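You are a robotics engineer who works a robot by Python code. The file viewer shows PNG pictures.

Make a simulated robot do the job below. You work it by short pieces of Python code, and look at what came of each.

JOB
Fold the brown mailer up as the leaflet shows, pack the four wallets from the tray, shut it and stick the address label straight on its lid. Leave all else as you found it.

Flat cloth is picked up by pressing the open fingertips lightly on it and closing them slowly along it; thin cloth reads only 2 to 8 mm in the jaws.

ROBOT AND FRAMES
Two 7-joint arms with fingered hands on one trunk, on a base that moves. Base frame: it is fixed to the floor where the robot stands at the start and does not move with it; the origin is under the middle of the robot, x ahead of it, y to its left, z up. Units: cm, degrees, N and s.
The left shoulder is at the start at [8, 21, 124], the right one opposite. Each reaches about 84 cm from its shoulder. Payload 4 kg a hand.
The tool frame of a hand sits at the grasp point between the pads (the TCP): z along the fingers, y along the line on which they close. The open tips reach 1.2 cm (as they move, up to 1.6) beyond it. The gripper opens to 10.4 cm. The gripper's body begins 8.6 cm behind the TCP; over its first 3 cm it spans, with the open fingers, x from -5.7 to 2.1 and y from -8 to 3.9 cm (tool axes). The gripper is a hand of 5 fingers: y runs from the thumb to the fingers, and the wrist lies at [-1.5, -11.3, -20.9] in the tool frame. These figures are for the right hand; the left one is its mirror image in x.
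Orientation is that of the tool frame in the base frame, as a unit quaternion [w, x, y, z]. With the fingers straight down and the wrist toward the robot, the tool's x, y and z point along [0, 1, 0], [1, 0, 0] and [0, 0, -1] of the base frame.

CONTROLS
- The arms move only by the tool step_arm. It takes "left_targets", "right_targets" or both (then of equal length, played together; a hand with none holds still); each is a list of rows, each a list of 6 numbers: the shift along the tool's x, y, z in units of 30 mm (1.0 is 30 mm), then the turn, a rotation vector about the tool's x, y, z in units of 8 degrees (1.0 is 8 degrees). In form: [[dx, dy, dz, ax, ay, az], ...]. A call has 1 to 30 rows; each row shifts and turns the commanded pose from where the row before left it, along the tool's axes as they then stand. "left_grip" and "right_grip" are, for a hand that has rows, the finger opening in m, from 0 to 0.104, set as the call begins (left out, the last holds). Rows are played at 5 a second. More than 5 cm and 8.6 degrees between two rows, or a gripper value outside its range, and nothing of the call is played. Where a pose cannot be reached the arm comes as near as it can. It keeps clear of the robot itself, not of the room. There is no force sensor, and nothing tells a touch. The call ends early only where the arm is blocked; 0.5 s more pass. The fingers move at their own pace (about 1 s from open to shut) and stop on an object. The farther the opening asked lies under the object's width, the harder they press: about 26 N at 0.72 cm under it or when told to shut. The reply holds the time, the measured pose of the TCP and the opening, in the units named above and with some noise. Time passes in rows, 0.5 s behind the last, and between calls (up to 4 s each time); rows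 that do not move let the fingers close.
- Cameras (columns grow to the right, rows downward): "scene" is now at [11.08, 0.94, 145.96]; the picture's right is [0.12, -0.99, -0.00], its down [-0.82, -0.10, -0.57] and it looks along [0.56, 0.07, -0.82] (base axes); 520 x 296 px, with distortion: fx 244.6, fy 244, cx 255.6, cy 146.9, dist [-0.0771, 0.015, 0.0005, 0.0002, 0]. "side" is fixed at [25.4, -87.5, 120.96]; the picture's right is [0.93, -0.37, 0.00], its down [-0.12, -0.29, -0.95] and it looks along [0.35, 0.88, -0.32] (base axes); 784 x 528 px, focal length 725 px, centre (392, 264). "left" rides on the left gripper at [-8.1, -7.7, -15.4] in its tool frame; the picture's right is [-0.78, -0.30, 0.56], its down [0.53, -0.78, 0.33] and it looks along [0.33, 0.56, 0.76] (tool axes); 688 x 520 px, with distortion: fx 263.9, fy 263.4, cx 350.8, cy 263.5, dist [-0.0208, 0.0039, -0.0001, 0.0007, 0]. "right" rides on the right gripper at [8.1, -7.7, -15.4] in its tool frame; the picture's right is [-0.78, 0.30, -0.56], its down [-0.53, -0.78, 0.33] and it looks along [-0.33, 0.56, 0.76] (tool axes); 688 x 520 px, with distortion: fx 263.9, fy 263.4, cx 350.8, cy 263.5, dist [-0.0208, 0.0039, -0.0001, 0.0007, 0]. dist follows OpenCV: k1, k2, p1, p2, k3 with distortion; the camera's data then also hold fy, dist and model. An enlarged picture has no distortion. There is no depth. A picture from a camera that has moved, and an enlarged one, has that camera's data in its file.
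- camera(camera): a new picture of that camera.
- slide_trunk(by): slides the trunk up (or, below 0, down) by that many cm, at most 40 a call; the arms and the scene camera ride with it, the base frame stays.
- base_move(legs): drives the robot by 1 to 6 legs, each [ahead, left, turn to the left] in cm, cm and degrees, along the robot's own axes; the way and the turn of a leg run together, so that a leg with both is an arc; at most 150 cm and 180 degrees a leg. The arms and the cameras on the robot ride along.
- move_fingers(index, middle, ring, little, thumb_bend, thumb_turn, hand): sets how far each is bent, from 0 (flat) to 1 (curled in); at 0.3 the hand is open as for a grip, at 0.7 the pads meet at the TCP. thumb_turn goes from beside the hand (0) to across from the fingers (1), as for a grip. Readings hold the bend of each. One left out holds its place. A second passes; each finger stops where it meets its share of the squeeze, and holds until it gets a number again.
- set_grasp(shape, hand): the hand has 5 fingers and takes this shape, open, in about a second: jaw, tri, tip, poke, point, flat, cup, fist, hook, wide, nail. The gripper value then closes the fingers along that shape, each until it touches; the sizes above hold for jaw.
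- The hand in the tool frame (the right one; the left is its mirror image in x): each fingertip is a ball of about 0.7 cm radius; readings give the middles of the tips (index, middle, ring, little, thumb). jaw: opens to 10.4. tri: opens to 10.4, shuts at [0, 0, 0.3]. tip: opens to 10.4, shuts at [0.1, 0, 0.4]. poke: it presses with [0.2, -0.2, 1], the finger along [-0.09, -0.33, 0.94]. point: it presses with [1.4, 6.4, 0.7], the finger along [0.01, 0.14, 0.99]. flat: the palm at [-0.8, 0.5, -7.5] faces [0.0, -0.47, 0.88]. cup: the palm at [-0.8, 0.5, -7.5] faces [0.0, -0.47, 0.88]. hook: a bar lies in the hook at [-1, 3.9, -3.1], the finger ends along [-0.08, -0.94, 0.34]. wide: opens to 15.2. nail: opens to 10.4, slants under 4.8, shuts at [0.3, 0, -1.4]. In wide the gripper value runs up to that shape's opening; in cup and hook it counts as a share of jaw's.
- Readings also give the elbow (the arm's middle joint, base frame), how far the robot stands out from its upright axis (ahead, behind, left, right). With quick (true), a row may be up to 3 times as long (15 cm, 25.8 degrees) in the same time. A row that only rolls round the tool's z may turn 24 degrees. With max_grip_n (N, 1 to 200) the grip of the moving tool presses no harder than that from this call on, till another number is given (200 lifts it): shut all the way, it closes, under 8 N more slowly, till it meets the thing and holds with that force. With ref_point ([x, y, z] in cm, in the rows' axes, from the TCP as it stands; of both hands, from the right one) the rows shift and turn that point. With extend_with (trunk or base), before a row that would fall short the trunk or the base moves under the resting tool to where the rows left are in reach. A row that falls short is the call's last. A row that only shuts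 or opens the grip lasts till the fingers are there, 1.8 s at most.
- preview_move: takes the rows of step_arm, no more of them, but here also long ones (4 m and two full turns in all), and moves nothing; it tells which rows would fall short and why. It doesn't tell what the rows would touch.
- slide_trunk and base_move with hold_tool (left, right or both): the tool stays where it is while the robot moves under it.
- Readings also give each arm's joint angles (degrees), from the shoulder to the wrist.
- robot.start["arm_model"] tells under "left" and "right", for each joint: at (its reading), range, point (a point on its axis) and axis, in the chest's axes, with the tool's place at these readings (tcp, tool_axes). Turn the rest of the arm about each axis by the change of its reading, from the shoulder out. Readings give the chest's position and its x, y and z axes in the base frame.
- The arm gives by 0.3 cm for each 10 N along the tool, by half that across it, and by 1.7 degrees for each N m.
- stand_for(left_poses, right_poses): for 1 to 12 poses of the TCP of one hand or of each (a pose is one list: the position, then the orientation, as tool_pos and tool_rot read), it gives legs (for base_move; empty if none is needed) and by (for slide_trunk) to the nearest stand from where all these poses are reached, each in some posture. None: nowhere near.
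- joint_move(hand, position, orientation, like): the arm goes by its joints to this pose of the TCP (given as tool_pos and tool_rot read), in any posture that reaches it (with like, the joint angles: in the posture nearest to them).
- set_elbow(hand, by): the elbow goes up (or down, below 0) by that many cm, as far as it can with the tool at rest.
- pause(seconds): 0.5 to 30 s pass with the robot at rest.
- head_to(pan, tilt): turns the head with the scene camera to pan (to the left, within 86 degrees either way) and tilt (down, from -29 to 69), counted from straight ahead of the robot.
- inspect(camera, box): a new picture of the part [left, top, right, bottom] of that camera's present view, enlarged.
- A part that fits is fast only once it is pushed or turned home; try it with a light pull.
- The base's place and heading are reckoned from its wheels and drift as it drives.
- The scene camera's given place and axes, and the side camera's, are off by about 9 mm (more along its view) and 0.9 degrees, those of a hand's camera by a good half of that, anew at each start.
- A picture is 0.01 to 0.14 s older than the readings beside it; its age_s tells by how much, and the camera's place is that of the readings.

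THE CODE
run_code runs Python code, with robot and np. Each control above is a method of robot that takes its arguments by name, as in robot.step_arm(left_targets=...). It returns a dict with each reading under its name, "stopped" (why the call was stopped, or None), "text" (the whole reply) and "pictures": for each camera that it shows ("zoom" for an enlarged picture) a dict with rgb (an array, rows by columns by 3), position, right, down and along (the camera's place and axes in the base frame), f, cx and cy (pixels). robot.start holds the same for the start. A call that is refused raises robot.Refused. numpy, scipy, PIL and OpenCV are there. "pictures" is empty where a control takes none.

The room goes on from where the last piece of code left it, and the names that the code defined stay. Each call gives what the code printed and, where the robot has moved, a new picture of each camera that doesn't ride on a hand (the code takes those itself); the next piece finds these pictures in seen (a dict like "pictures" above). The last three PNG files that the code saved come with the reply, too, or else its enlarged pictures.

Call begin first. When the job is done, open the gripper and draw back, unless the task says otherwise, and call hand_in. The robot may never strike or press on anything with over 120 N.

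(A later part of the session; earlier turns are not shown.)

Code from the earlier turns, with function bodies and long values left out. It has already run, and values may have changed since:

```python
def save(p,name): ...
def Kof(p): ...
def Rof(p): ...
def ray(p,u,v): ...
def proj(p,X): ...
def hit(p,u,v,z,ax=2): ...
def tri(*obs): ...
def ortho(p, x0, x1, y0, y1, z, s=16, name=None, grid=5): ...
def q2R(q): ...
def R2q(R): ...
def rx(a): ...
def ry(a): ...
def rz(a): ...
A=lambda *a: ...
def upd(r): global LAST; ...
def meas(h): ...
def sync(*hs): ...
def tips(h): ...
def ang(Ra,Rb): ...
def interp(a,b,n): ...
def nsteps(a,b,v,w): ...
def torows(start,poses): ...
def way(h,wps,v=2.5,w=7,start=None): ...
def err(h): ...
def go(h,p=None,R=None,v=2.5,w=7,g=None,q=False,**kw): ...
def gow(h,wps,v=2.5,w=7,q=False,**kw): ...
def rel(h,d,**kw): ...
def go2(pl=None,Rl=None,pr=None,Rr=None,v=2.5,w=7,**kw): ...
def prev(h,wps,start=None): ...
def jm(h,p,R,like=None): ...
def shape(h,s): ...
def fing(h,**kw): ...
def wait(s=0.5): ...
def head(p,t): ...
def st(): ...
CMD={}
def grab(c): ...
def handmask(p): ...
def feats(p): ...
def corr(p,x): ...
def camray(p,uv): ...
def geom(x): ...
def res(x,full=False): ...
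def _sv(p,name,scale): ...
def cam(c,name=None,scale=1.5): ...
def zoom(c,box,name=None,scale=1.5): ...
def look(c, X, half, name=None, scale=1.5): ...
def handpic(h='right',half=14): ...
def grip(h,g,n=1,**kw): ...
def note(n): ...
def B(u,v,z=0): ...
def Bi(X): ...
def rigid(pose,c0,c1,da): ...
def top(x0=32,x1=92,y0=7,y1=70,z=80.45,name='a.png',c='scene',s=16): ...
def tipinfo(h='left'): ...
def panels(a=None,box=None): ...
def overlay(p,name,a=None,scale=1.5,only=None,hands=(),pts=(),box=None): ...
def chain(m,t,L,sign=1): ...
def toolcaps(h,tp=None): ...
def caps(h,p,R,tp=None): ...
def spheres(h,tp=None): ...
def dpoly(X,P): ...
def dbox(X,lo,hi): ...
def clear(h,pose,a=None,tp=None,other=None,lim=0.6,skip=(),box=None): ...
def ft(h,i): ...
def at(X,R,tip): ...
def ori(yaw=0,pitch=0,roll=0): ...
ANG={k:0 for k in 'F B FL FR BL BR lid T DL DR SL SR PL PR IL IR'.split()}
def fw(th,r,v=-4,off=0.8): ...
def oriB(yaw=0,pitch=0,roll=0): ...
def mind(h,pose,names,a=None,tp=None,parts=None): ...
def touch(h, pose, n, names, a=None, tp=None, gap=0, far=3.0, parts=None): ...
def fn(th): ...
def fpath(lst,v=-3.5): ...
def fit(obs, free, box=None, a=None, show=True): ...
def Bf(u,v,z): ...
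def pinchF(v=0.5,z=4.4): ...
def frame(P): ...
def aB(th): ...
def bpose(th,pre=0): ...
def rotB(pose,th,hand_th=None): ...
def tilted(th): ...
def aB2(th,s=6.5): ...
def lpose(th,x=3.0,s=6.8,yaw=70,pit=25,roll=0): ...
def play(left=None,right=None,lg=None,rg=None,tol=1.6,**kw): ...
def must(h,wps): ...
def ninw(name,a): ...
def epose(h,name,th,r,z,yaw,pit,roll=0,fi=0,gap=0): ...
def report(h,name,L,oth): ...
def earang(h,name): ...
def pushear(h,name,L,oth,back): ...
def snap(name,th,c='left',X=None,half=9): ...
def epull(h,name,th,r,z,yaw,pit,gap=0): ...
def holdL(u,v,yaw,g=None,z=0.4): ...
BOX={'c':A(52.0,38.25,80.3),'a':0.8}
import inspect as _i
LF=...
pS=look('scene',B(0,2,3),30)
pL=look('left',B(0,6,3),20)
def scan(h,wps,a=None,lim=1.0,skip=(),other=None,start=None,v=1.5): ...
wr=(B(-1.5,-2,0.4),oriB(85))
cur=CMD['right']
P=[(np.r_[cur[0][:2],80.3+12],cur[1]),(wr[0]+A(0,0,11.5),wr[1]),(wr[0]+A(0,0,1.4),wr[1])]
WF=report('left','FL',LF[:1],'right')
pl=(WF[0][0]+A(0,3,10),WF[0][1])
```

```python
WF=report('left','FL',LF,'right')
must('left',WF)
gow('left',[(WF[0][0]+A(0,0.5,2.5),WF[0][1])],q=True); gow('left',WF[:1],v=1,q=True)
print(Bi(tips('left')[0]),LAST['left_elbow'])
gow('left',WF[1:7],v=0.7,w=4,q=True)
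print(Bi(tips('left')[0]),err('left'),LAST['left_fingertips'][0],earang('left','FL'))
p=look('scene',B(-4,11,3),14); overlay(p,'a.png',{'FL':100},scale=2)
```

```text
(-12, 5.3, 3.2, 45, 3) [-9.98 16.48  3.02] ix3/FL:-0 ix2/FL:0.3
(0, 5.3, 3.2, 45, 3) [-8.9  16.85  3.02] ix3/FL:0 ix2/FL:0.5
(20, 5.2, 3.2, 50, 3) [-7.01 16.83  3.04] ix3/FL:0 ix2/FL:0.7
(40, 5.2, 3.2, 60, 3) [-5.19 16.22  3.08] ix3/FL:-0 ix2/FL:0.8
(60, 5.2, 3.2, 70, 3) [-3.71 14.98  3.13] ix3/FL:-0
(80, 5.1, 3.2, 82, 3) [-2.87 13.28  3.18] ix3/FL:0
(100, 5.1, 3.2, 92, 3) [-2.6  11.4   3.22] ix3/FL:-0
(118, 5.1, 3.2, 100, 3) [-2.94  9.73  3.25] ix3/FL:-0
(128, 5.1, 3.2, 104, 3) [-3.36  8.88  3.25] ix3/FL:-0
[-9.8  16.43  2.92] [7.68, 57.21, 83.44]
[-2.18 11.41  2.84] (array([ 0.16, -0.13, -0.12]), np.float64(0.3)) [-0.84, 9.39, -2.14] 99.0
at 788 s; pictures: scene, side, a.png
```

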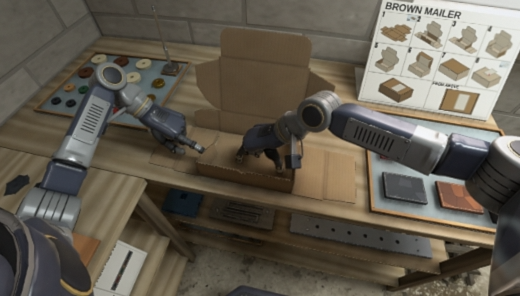

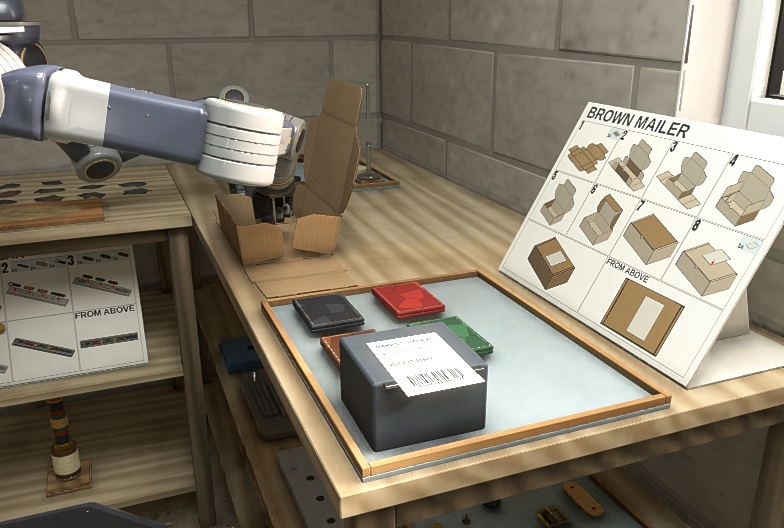

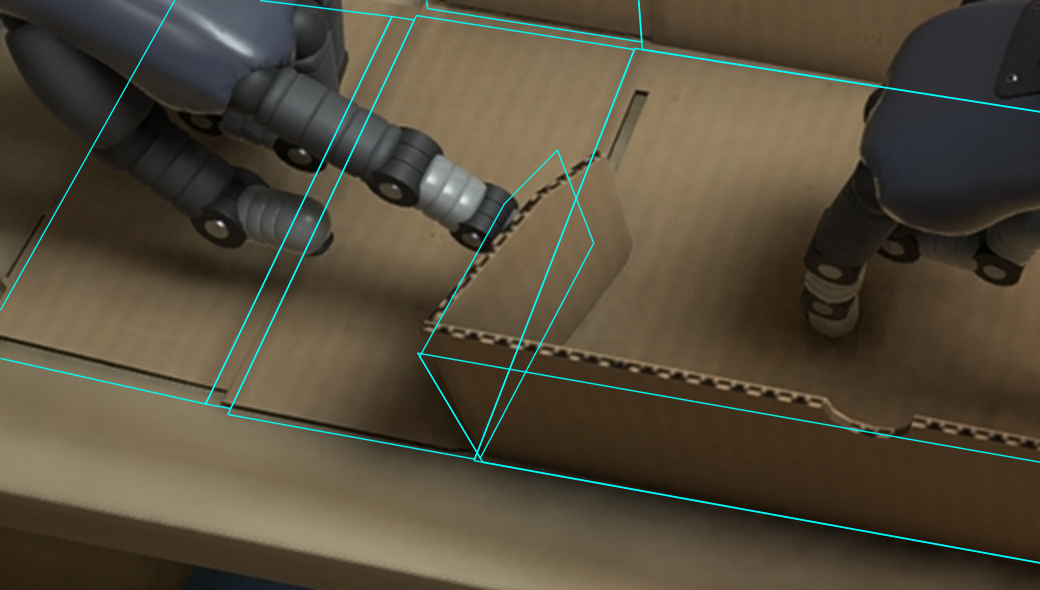

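```python
print(LAST['left_elbow'],LAST['left_joint angles'])
pn=panels({'FL':100})
for n in ('FL','BL','F','B','SL','IL','base','SR','IR'): print(n,np.round([Bi(x) for x in pn[n]],1).tolist())
pS=look('scene',B(0,4,3),26); overlay(pS,'a.png',{'FL':100},scale=2.6)
pL=look('left',B(-3,10,3),14); overlay(pL,'b.png',{'FL':100},scale=1.6)
```

```text
[23.17, 69.62, 93.32] [57.8, 52.9, -55.2, 69.2, 83.2, -103.7, -87.6]
FL [[-7.7, 11.5, 0.4], [-0.8, 10.3, 1.4], [-1.6, 10.3, 6.8], [-4.2, 10.8, 7.7], [-8.7, 11.5, 7.0]]
BL [[7.7, 11.5, 0.4], [7.7, 18.6, 0.4], [8.8, 18.6, 5.7], [9.1, 16.1, 6.9], [9.1, 11.5, 6.9]]
F [[-7.6, 11.5, 0.1], [-8.7, 11.5, 7.2], [-8.7, -11.5, 7.2], [-7.6, -11.5, 0.1]]
B [[7.6, -11.5, 0.1], [9.2, -11.5, 7.3], [9.2, 11.6, 7.3], [7.6, 11.5, 0.1]]
SL [[7.6, 11.8, 0.1], [7.6, 19.0, 0.1], [-7.6, 19.0, 0.1], [-7.6, 11.8, 0.1]]
IL [[7.4, 19.8, 0.1], [7.1, 26.9, 0.1], [-7.1, 26.9, 0.1], [-7.4, 19.8, 0.1]]
base [[-7.6, -11.8, 0.1], [7.6, -11.8, 0.1], [7.6, 11.8, 0.1], [-7.6, 11.8, 0.1]]
SR [[-7.6, -11.8, 0.1], [-7.6, -19.1, 0.1], [7.6, -19.0, 0.1], [7.6, -11.8, 0.1]]
IR [[-7.4, -19.8, 0.1], [-7.1, -26.9, 0.1], [7.1, -26.9, 0.1], [7.4, -19.8, 0.1]]
at 791 s; pictures: a.png, b.png
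```

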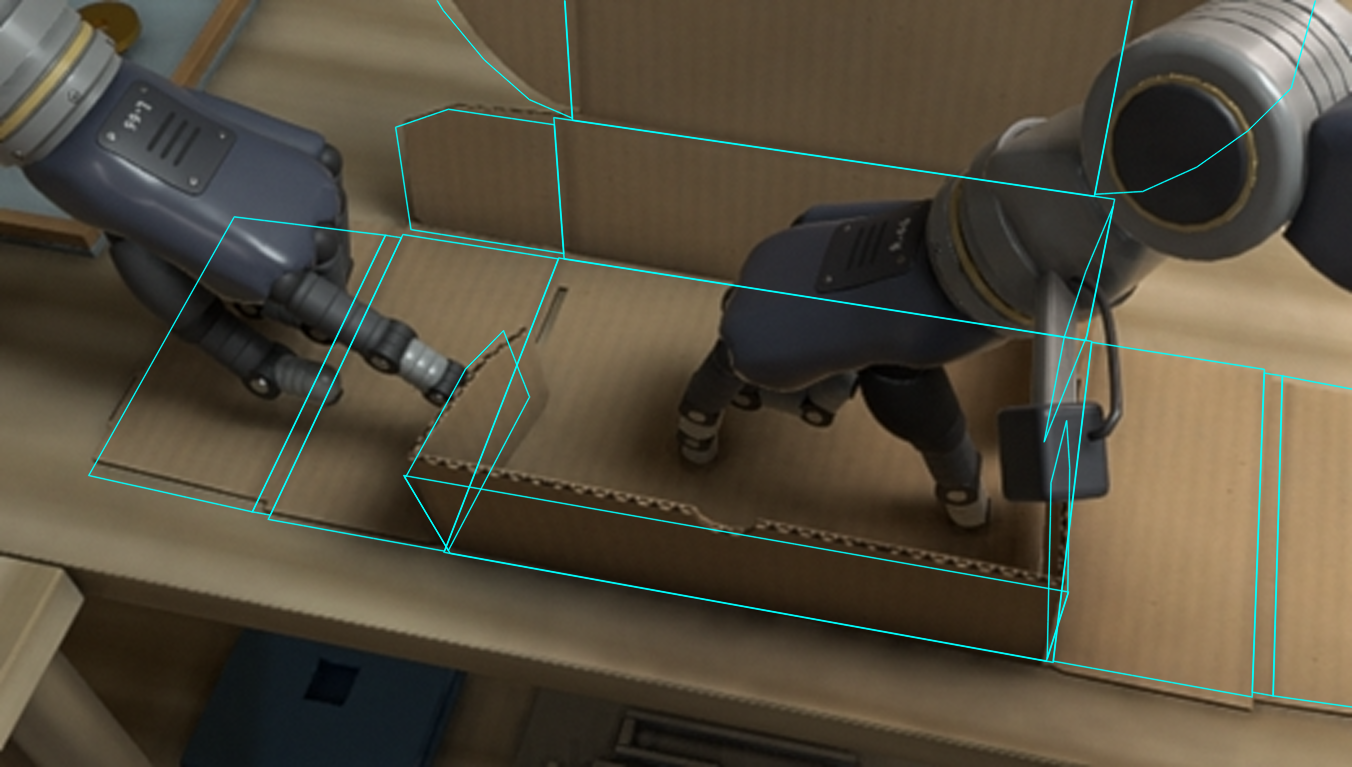

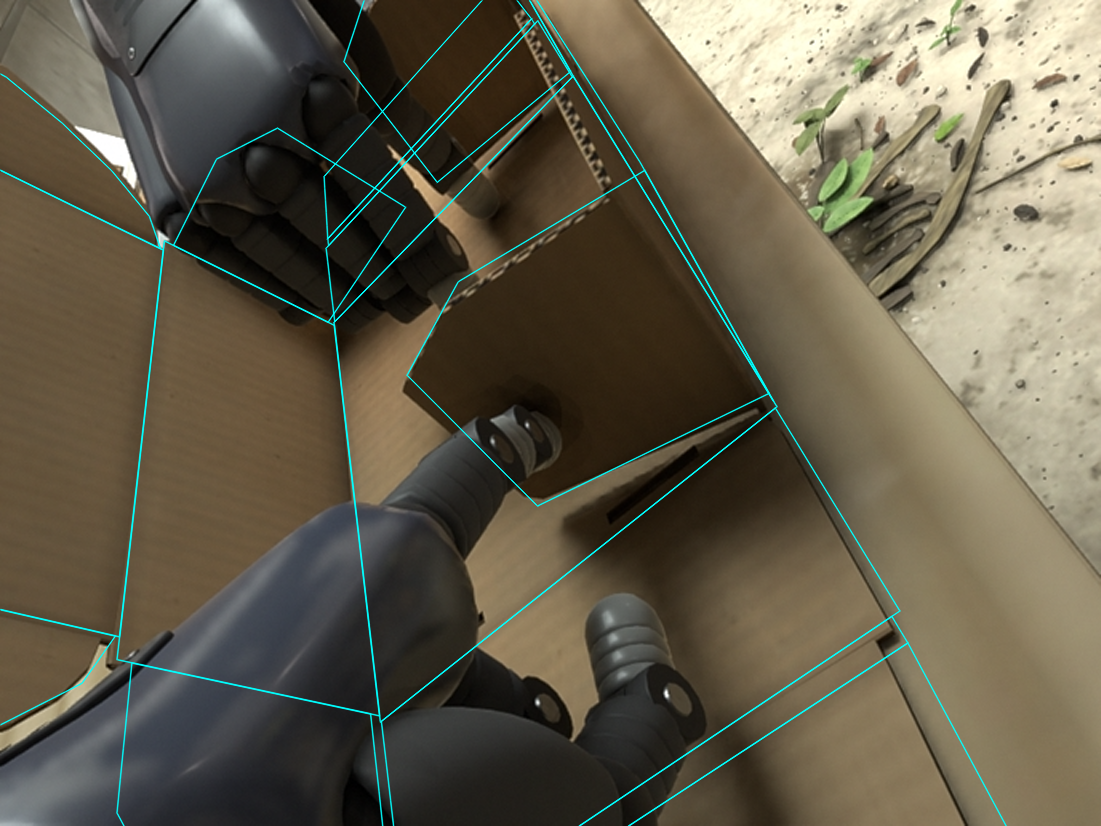

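```python
obs=[(pS,'IL',2,97,460,2.6),(pS,'SL',2,265,508,2.6),(pS,'SR',1,1251,706,2.6),(pS,'F',1,411,457,2.6),(pS,'FL',2,527,330,2.6),(pS,'FL',1,550,397,2.6),(pS,'BL',1,413,222,2.6),(pS,'F',2,1063,581,2.6),
(pL,'FL',1,541,499,1.6),(pL,'FL',2,402,390,1.6),(pL,'FL',3,447,309,1.6),(pL,'F',1,614,196,1.6),(pL,'SL',2,894,625,1.6)]
bx,aa=fit(obs,['x','y','a','F','FL'],a={'FL':100})
BOX.update(bx); ANG['F']=aa['F']
print(earang('left','FL'))
overlay(pL,'b.png',{'FL':aa['FL']},scale=1.6)
```

```text
fit {'c': array([52.06, 38.25, 80.3 ]), 'a': np.float64(-0.33131821476418755)} {'F': np.float64(85.6), 'FL': np.float64(105.5)} res [0.2  0.15 0.15 0.17 0.06 0.26 0.18 0.05 0.12 0.1  0.16 0.12 0.19]
100.5
at 791 s; pictures: b.png
```

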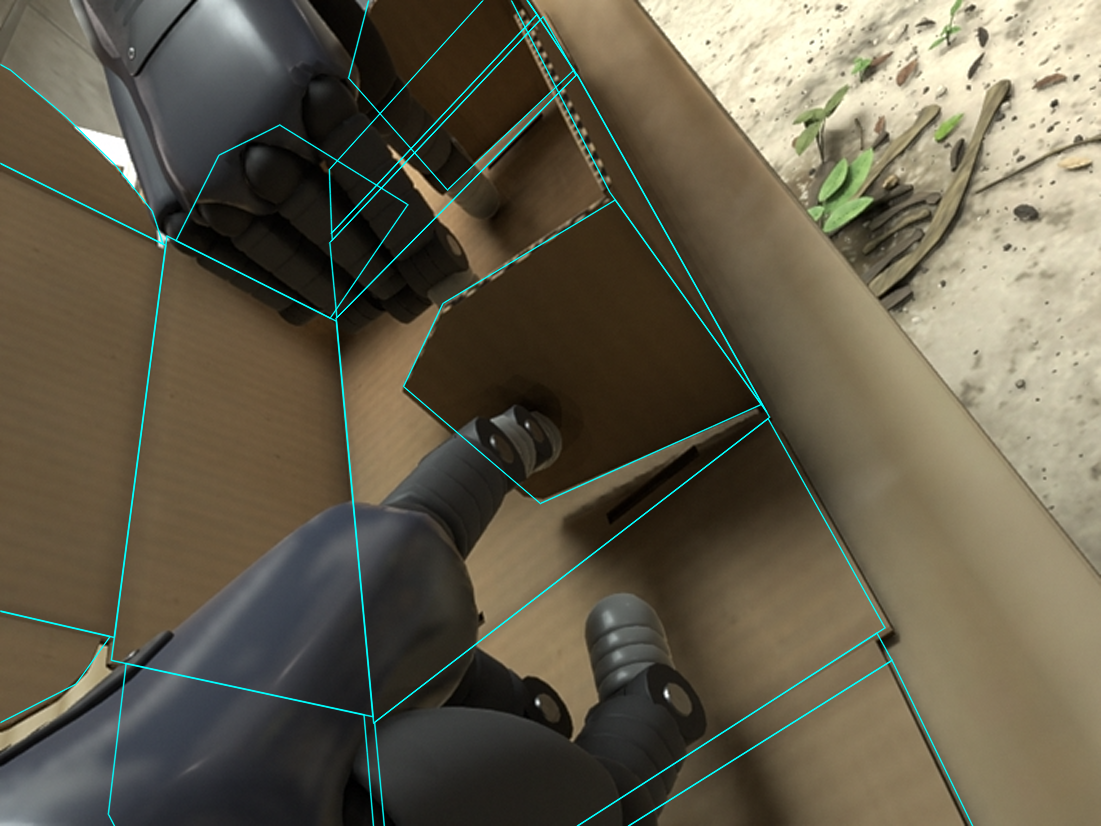

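```python
ANG['F']=82.5
L2=[(108,5.2,3.2,96,3),(116,5.2,3.2,100,3),(122.5,5.2,3.2,102,3)]
W2=report('left','FL',L2,'right'); must('left',W2)
gow('left',W2,v=0.5,w=4,q=True)
print(Bi(tips('left')[0]),err('left'),LAST['left_fingertips'][0],earang('left','FL'),LAST['left_elbow'])
pS=look('scene',B(-3,9,3),14); overlay(pS,'a.png',{'FL':127},scale=2)
pL=look('left',B(-3,10,3),14); overlay(pL,'b.png',{'FL':127},scale=1.6)
```

```text
(108, 5.2, 3.2, 96, 3) [-2.57 10.62  3.23] ix3/FL:0
(116, 5.2, 3.2, 100, 3) [-2.76  9.88  3.24] ix3/FL:-0
(122.5, 5.2, 3.2, 102, 3) [-3.    9.3   3.25] ix3/FL:-0
[-3.25  9.32  3.46] (array([ 0.11, -0.  , -0.06]), np.float64(0.35)) [-1.19, 9.47, -2.35] 123.5 [26.17, 69.1, 95.16]
at 797 s; pictures: scene, side, a.png, b.png
```

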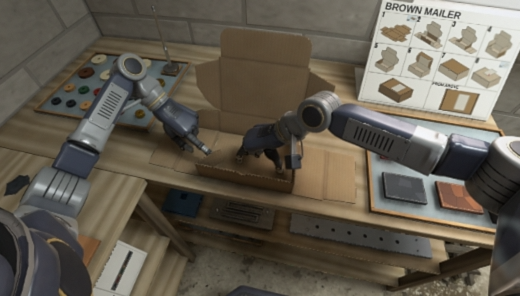

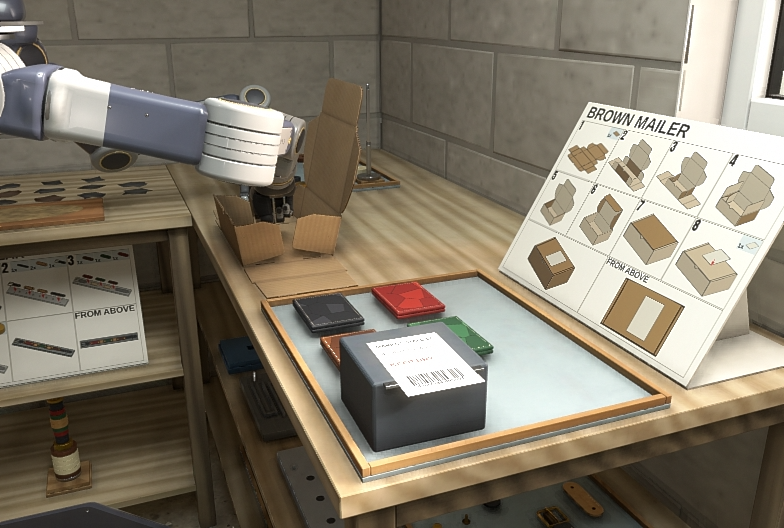

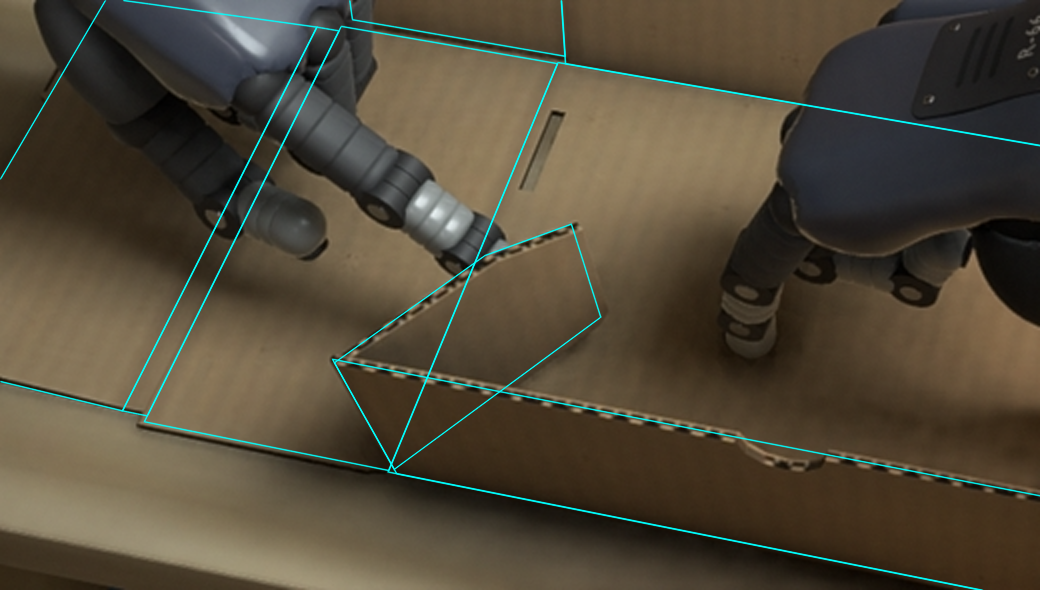

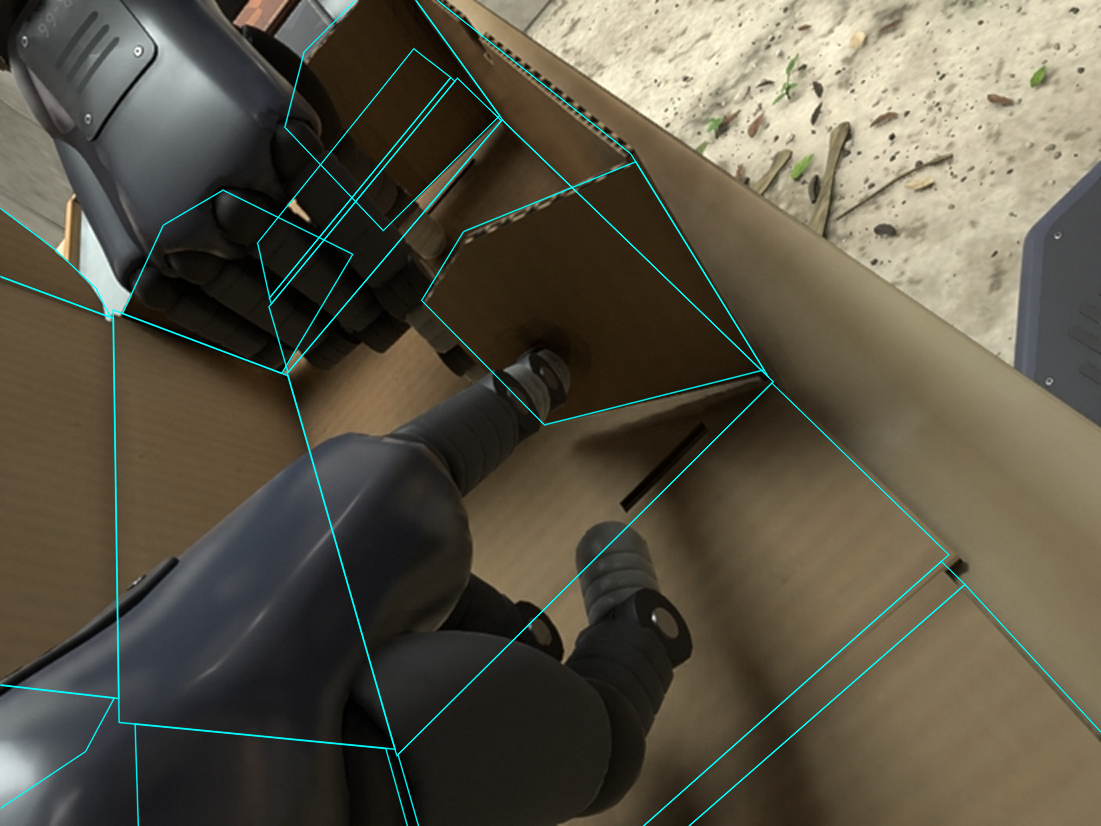

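```python
Lb=[(112,5.2,3.2,98,3),(98,5.2,3.2,92,3),(84,5.2,3.2,88,3),(68,5.2,3.2,85,3)]
Wb=report('left','FL',Lb,'right')
gow('left',Wb,v=0.8,w=4,q=True)
rel('left',[0,2,1.5],v=1,q=True); rel('left',[0,2,6],q=True)
ANG['FL']=93
pS=look('scene',B(0,9,3),16); overlay(pS,'a.png',scale=2)
pL=look('left',B(-1,10,3),16); overlay(pL,'b.png',scale=1.6)
LB=[(-8,5.3,3.3,88,8),(0,5.3,3.3,89,8),(20,5.2,3.3,90,8),(40,5.2,3.3,90,6),(60,5.2,3.3,86,5),(80,5.1,3.3,78,3),(100,5.1,3.3,68,3)]
ANG['B']=80
WB=report('left','BL',LB,'right')
w0=WB[0]; pre=(w0[0]+rz(BOX['a'])@A(0.1,4,0.5),w0[1]); pre2=(pre[0]+A(-1,1,5),pre[1])
cur=CMD['left']; mid=(cur[0]+A(2,4,0),cur[1])
scan('left',[mid,pre2,pre,w0],other=CMD['right'])
print(prev('left',[mid,pre2,pre]+WB)[:500])
```

```text
(112, 5.2, 3.2, 98, 3) [-2.65 10.24  3.23] ix3/FL:0
(98, 5.2, 3.2, 92, 3) [-2.48 11.58  3.21] ix3/FL:-0
(84, 5.2, 3.2, 88, 3) [-2.65 12.92  3.19] ix3/FL:-0
(68, 5.2, 3.2, 85, 3) [-3.25 14.34  3.16] ix3/FL:-0 ix2/FL:0.9
(-8, 5.3, 3.3, 88, 8) [10.38 16.52  2.96] ix2/BL:-0.1 ix3/BL:0.2 ix1/BL:0.6
(0, 5.3, 3.3, 89, 8) [ 9.47 16.85  2.99] ix2/BL:0 ix3/BL:0.2 ix1/BL:0.9
(20, 5.2, 3.3, 90, 8) [ 7.09 16.86  3.1 ] ix3/BL:-0 ix2/BL:0.1
(40, 5.2, 3.3, 90, 6) [ 5.25 16.25  3.15] ix3/BL:0 ix2/BL:0.5
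(60, 5.2, 3.3, 86, 5) [ 3.75 15.    3.21] ix3/BL:0 ix2/BL:0.8
(80, 5.1, 3.3, 78, 3) [ 2.9  13.28  3.27] ix3/BL:0
(100, 5.1, 3.3, 68, 3) [ 2.63 11.39  3.32] ix3/BL:-0
  near ([11.4, 29.7, -0.4], 'md2/tray2:1.1')
  near ([11.3, 25.7, -0.9], 'ix2/BL:0.8')
left hand would fall short: row 2, 3, 4, 5 (row 2: joint 4 at its end (1 is at the shoulder); short by 2.6 cm and 1.0 degrees; another posture of the arm reaches the last pose; with extend_with the robot looks for a place from which the rows are in reach)
left fingertips at the last pose, as now bent (base frame): [[54.8, 49.6, 83.6], [53.0, 60.1, 86.3], [54.3, 61.0, 86.8], [55.4, 61.4, 87.2], [51.8, 55.5, 83.4]]
at 806 s; pictures: scene, side, a.png, b.png
```

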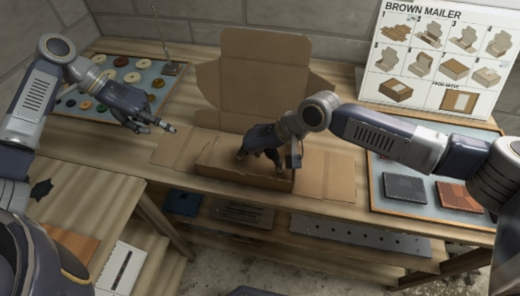

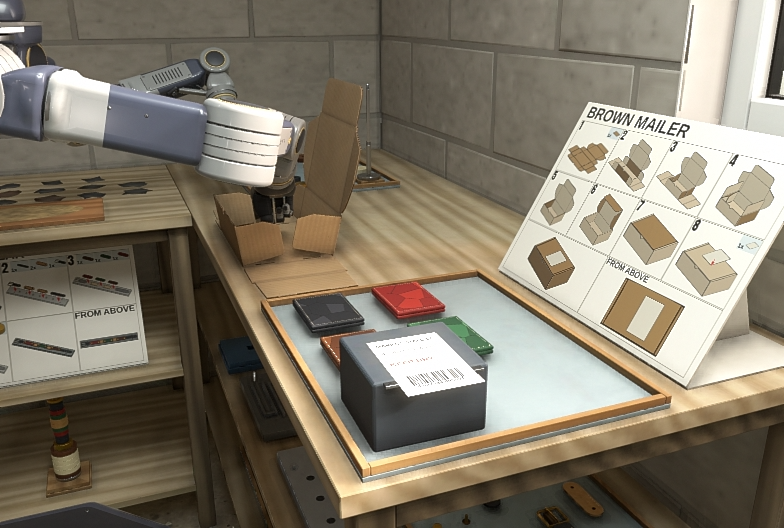

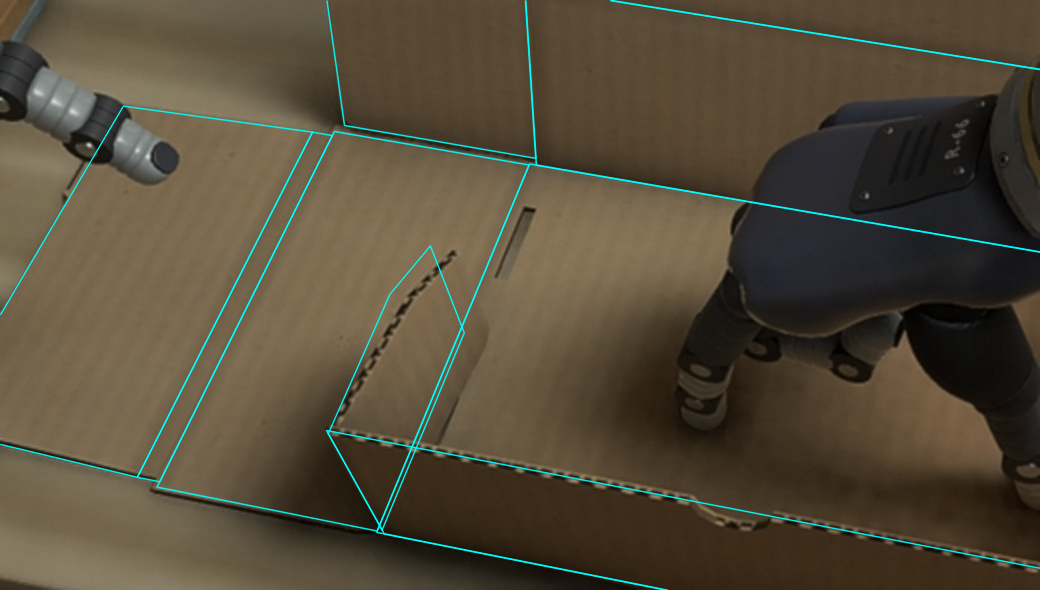

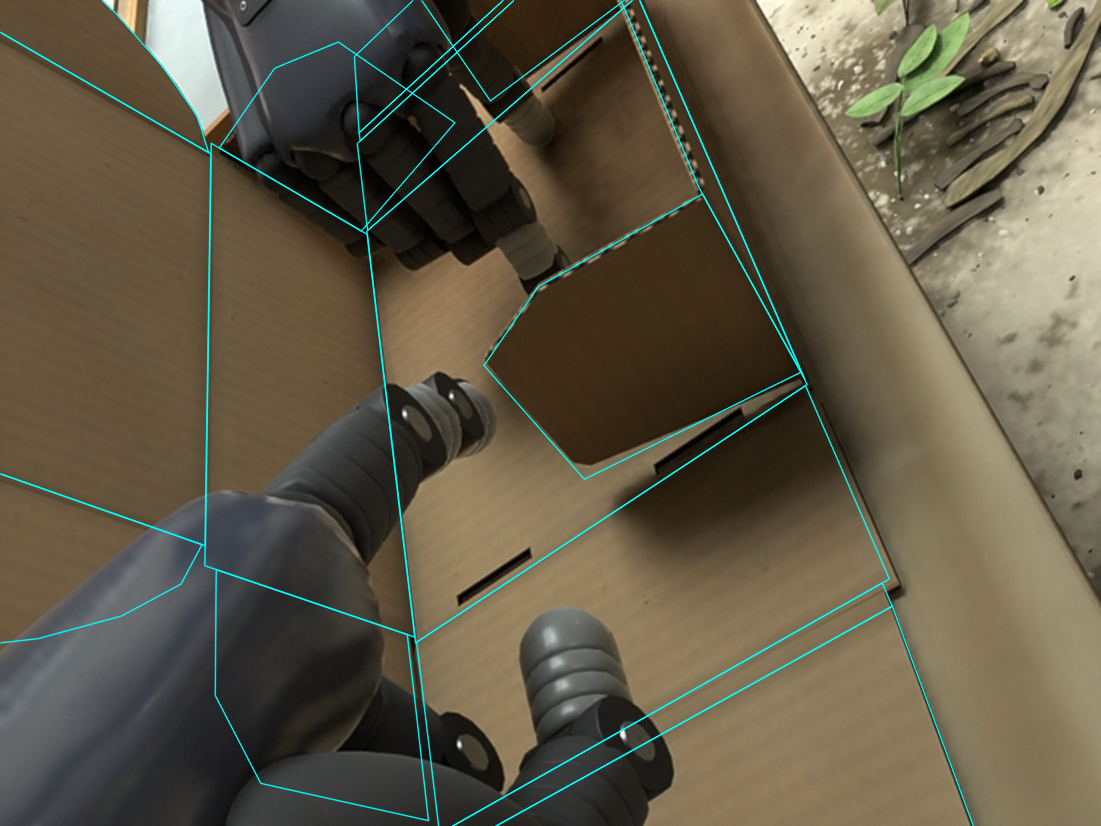

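```python
ANG['FL']=97.5
rel('right',[0,0,2],v=1,q=True)
r=upd(robot.base_move(legs=[[4.5,1.5,0]],hold_tool='both')); print(r['text'][:200]); print(r.get('stopped'), LAST['robot x, y, heading'] if 'robot x, y, heading' in LAST else [k for k in LAST])
print(err('left'),err('right')); sync('left','right')
pS=look('scene',B(0,2,3),30); overlay(pS,'a.png',scale=2.6)
pL=look('left',B(-1,10,3),16); overlay(pL,'b.png',scale=1.6)
```

```text
t: 810.7
left_tool_pos: [49.39, 65.91, 88.1]
left_tool_rot: [0.027, 0.999, 0.038, 0.001]
left_grip_width: 5.09
left_shape: fingers
left_bend: [0.0, 1.0, 1.0, 1.0, 0.98, 0.87]
left_fingertips: [[-1.21,
None [8.59, 29.4, 0.1]
(array([ 0.06, -0.09, -0.01]), np.float64(0.33)) (array([-0.2 ,  0.07,  0.41]), np.float64(0.74))
at 812 s; pictures: scene, side, a.png, b.png
```

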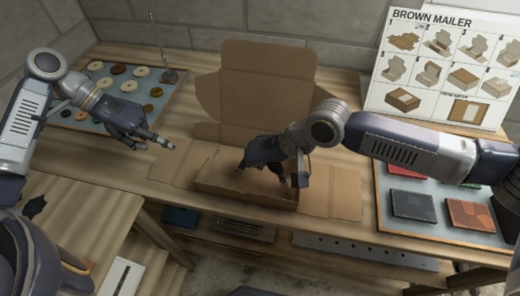

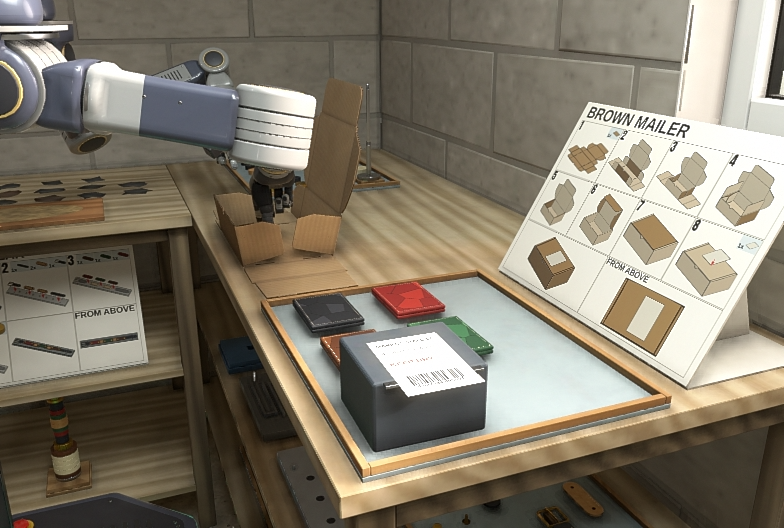

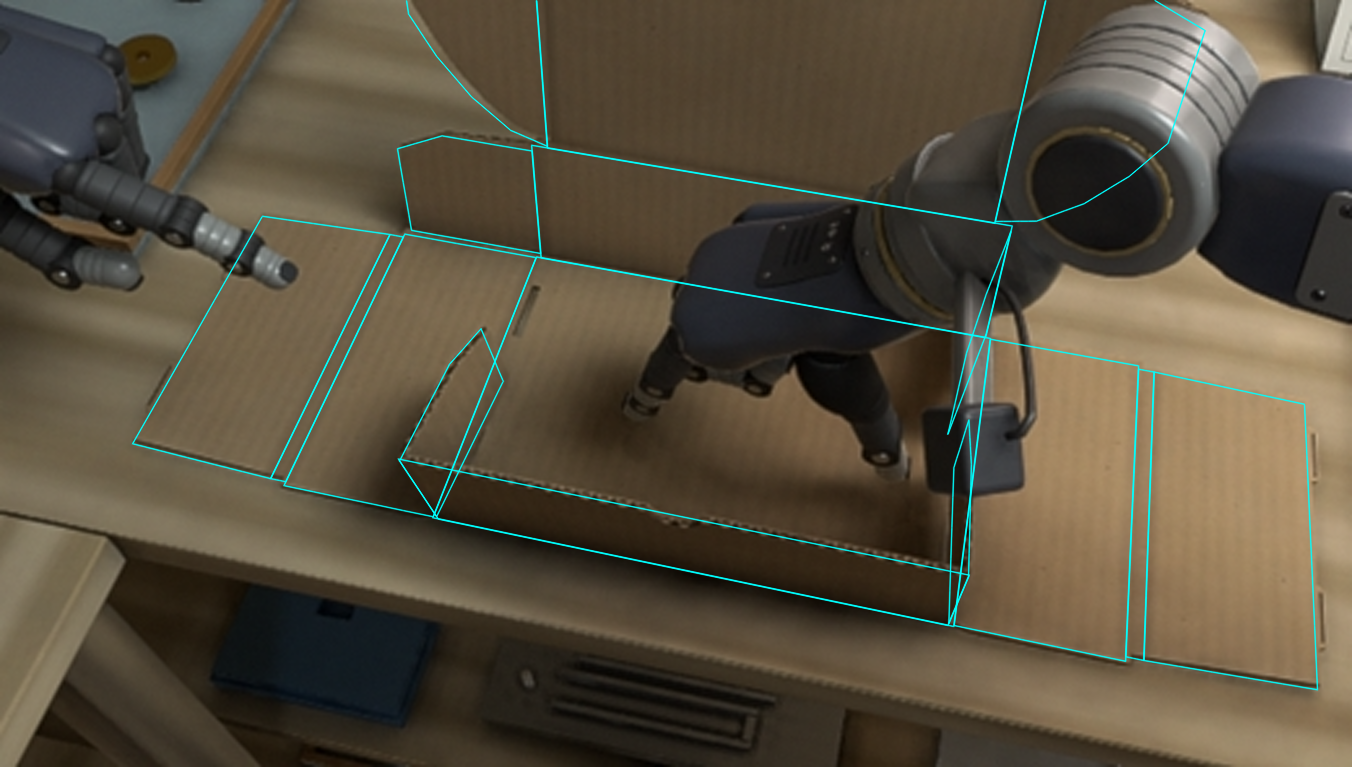

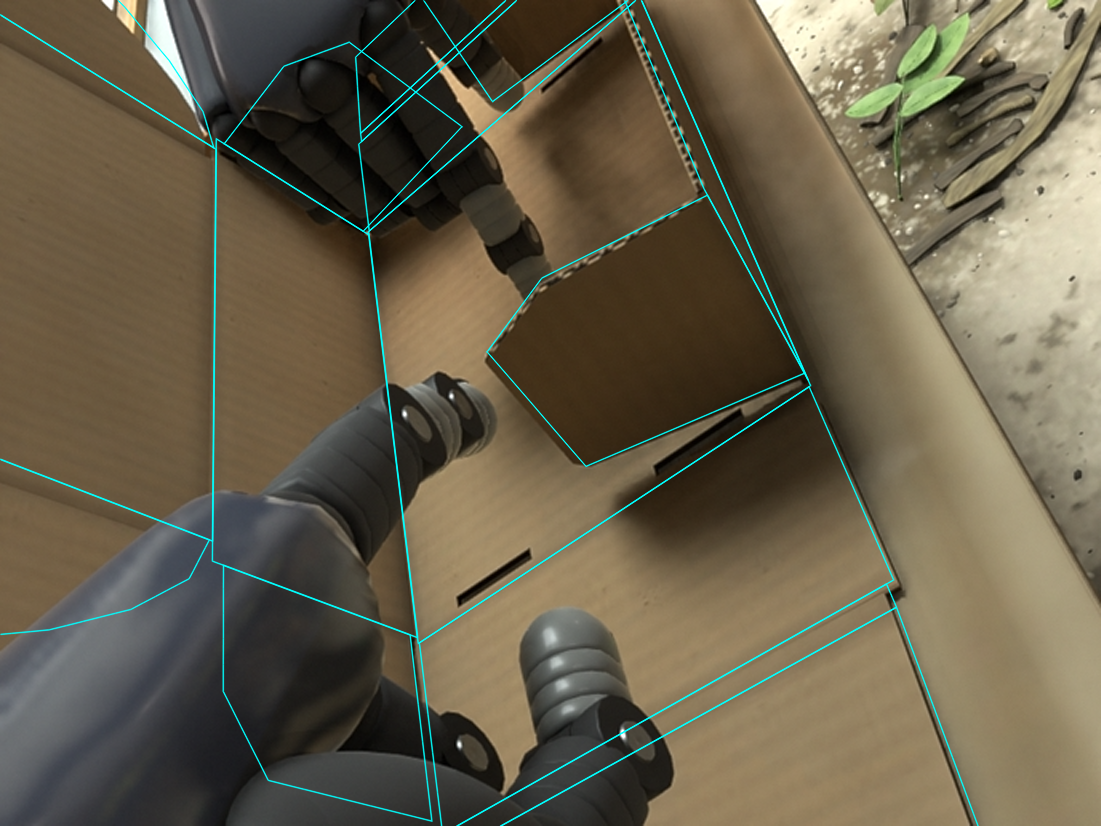

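```python
wr=(B(-1.5,-1.5,0.3),oriB(85))
gow('right',[(wr[0]+A(0,0,1.5),wr[1])],q=True); gow('right',[wr],v=0.4)
ANG['B']=78.5
LB=[(-8,5.3,3.3,88,8),(0,5.3,3.3,89,8),(20,5.2,3.3,90,8),(40,5.1,3.3,90,6),(60,5.0,3.3,86,5),(80,5.0,3.3,78,3),(100,5.0,3.3,68,3)]
WB=report('left','BL',LB,'right')
w0=WB[0]; pre=(w0[0]+rz(BOX['a'])@A(0.2,4,1.0),w0[1]); pre2=(pre[0]+A(-1,1,5),pre[1])
cur=CMD['left']; mid=(cur[0]+A(2,4,0),cur[1])
scan('left',[mid,pre2,pre,w0],other=CMD['right'])
must('left',[mid,pre2,pre]+WB)
gow('left',[mid,pre2],q=True); print(LAST['left_elbow']); gow('left',[pre,WB[0]],v=1.5,q=True)
print(Bi(tips('left')[0]),LAST['left_elbow'])
gow('left',WB[1:],v=0.7,w=4,q=True)
print(Bi(tips('left')[0]),err('left'),LAST['left_fingertips'][0],earang('left','BL'),LAST['left_elbow'])
pS=look('scene',B(2,9,3),16); overlay(pS,'a.png',{'BL':104},scale=2)
pL=look('left',B(3,10,3),14); overlay(pL,'b.png',{'BL':104},scale=1.6)
```

```text
right at [50.71 36.87 81.08] err [0.16 0.11 0.48] 0.24
(-8, 5.3, 3.3, 88, 8) [10.37 16.52  2.91] ix2/BL:-0.3 ix3/BL:0.1 ix1/BL:0.6
(0, 5.3, 3.3, 89, 8) [ 9.59 16.85  2.92] ix2/BL:0 ix3/BL:0.2 ix1/BL:0.9
(20, 5.2, 3.3, 90, 8) [ 7.15 16.87  3.06] ix2/BL:0 ix3/BL:-0
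(40, 5.1, 3.3, 90, 6) [ 5.36 16.19  3.12] ix3/BL:-0 ix2/BL:0.5
(60, 5.0, 3.3, 86, 5) [ 3.96 14.92  3.2 ] ix3/BL:0 ix2/BL:0.7
(80, 5.0, 3.3, 78, 3) [ 3.03 13.27  3.27] ix3/BL:-0
(100, 5.0, 3.3, 68, 3) [ 2.76 11.4   3.33] ix3/BL:0
  near ([11.5, 29.7, 0.1], 'md2/tray2:1.3')
  near ([11.3, 27.0, -0.6], 'ix2/BL:0.9')
  near ([11.3, 25.7, -0.9], 'ix2/BL:0.7 ix1/BL:1 ix3/BL:1')
[35.2, 72.44, 104.15]
[10.38 16.55  2.86] [34.82, 71.15, 100.7]
[ 3.13 11.53  3.38] (array([ 0.03,  0.11, -0.04]), np.float64(0.23)) [-0.9, 9.71, -2.61] 99.0 [20.07, 73.61, 93.16]
at 827 s; pictures: scene, side, a.png, b.png
```

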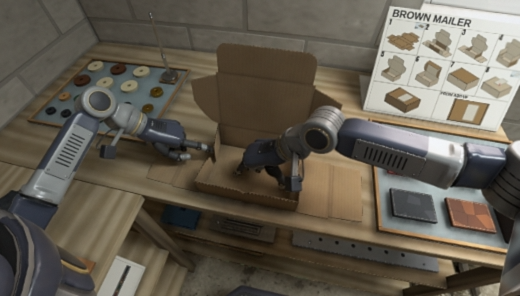

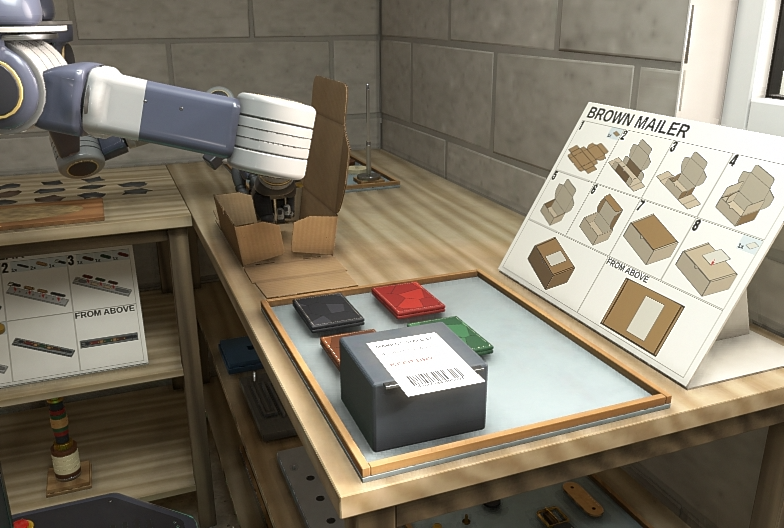

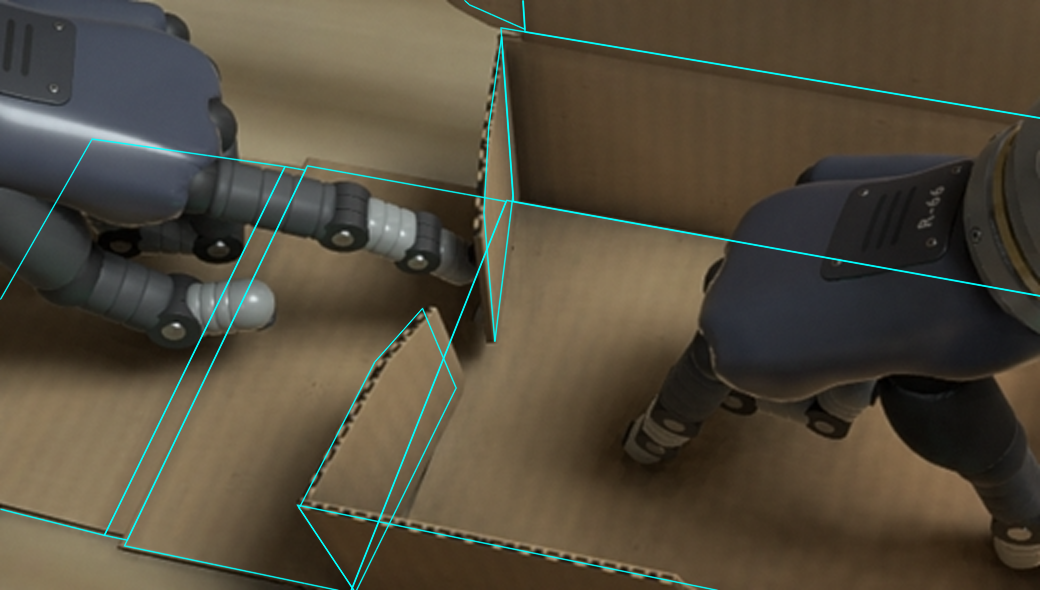

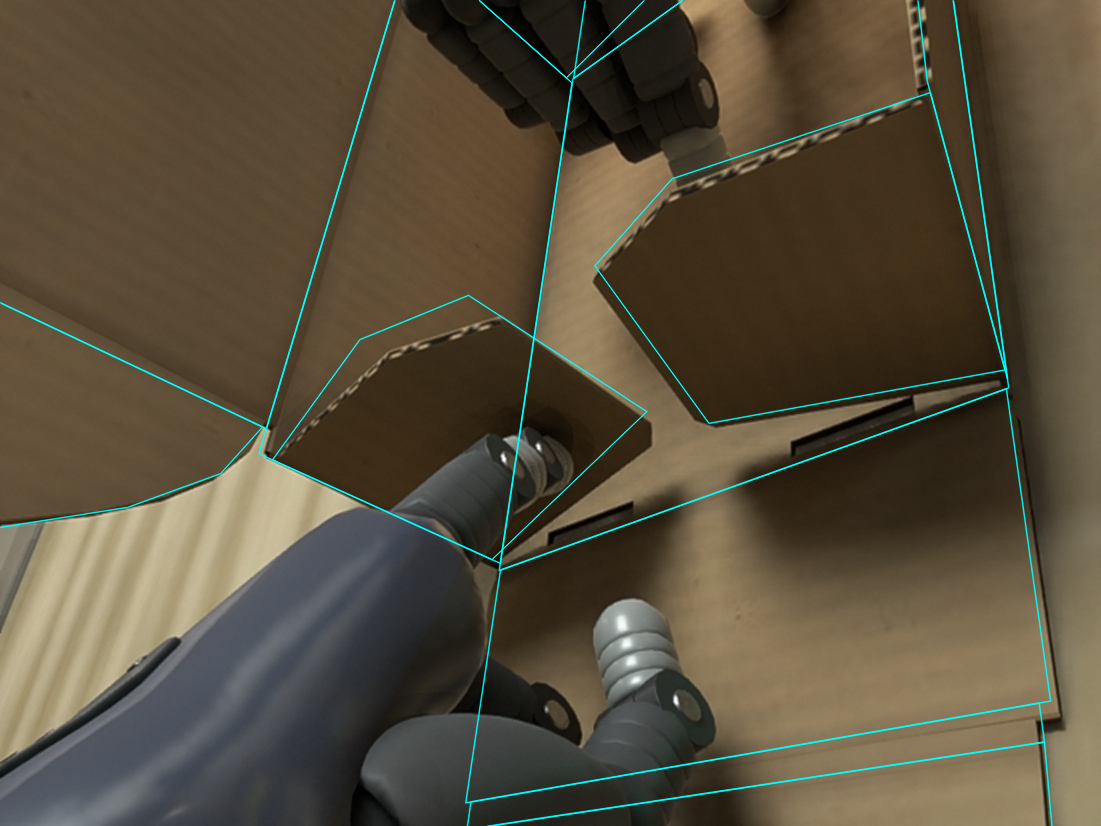

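```python
r=upd(robot.set_elbow(hand='left',by=6)); print(LAST['left_elbow'],LAST['left_joint angles'],err('left'))
ANG['B']=79
L2=[(108,5.1,3.3,66,3),(116,5.1,3.3,63,3),(122.5,5.1,3.3,60,3)]
W2=report('left','BL',L2,'right'); must('left',W2)
gow('left',W2,v=0.5,w=4,q=True)
print(Bi(tips('left')[0]),err('left'),LAST['left_fingertips'][0],earang('left','BL'),LAST['left_elbow'])
pS=look('scene',B(2,9,3),16); overlay(pS,'a.png',{'BL':126},scale=2)
pL=look('left',B(3,10,3),14); overlay(pL,'b.png',{'BL':126},scale=1.6)
```

```text
[19.79, 77.33, 99.27] [78.8, 64.1, -87.4, 88.8, 99.6, -72.4, -64.6] (array([-0.07,  0.2 , -0.05]), np.float64(0.23))
(108, 5.1, 3.3, 66, 3) [ 2.74 10.62  3.34] ix3/BL:0
(116, 5.1, 3.3, 63, 3) [2.94 9.88 3.35] ix3/BL:-0
(122.5, 5.1, 3.3, 60, 3) [3.18 9.3  3.36] ix3/BL:-0
[3.2  9.73 3.22] (array([ 0.09,  0.14, -0.09]), np.float64(0.35)) [-0.97, 9.46, -2.42] 118.5 [17.73, 77.34, 98.31]
at 835 s; pictures: scene, side, a.png, b.png
```

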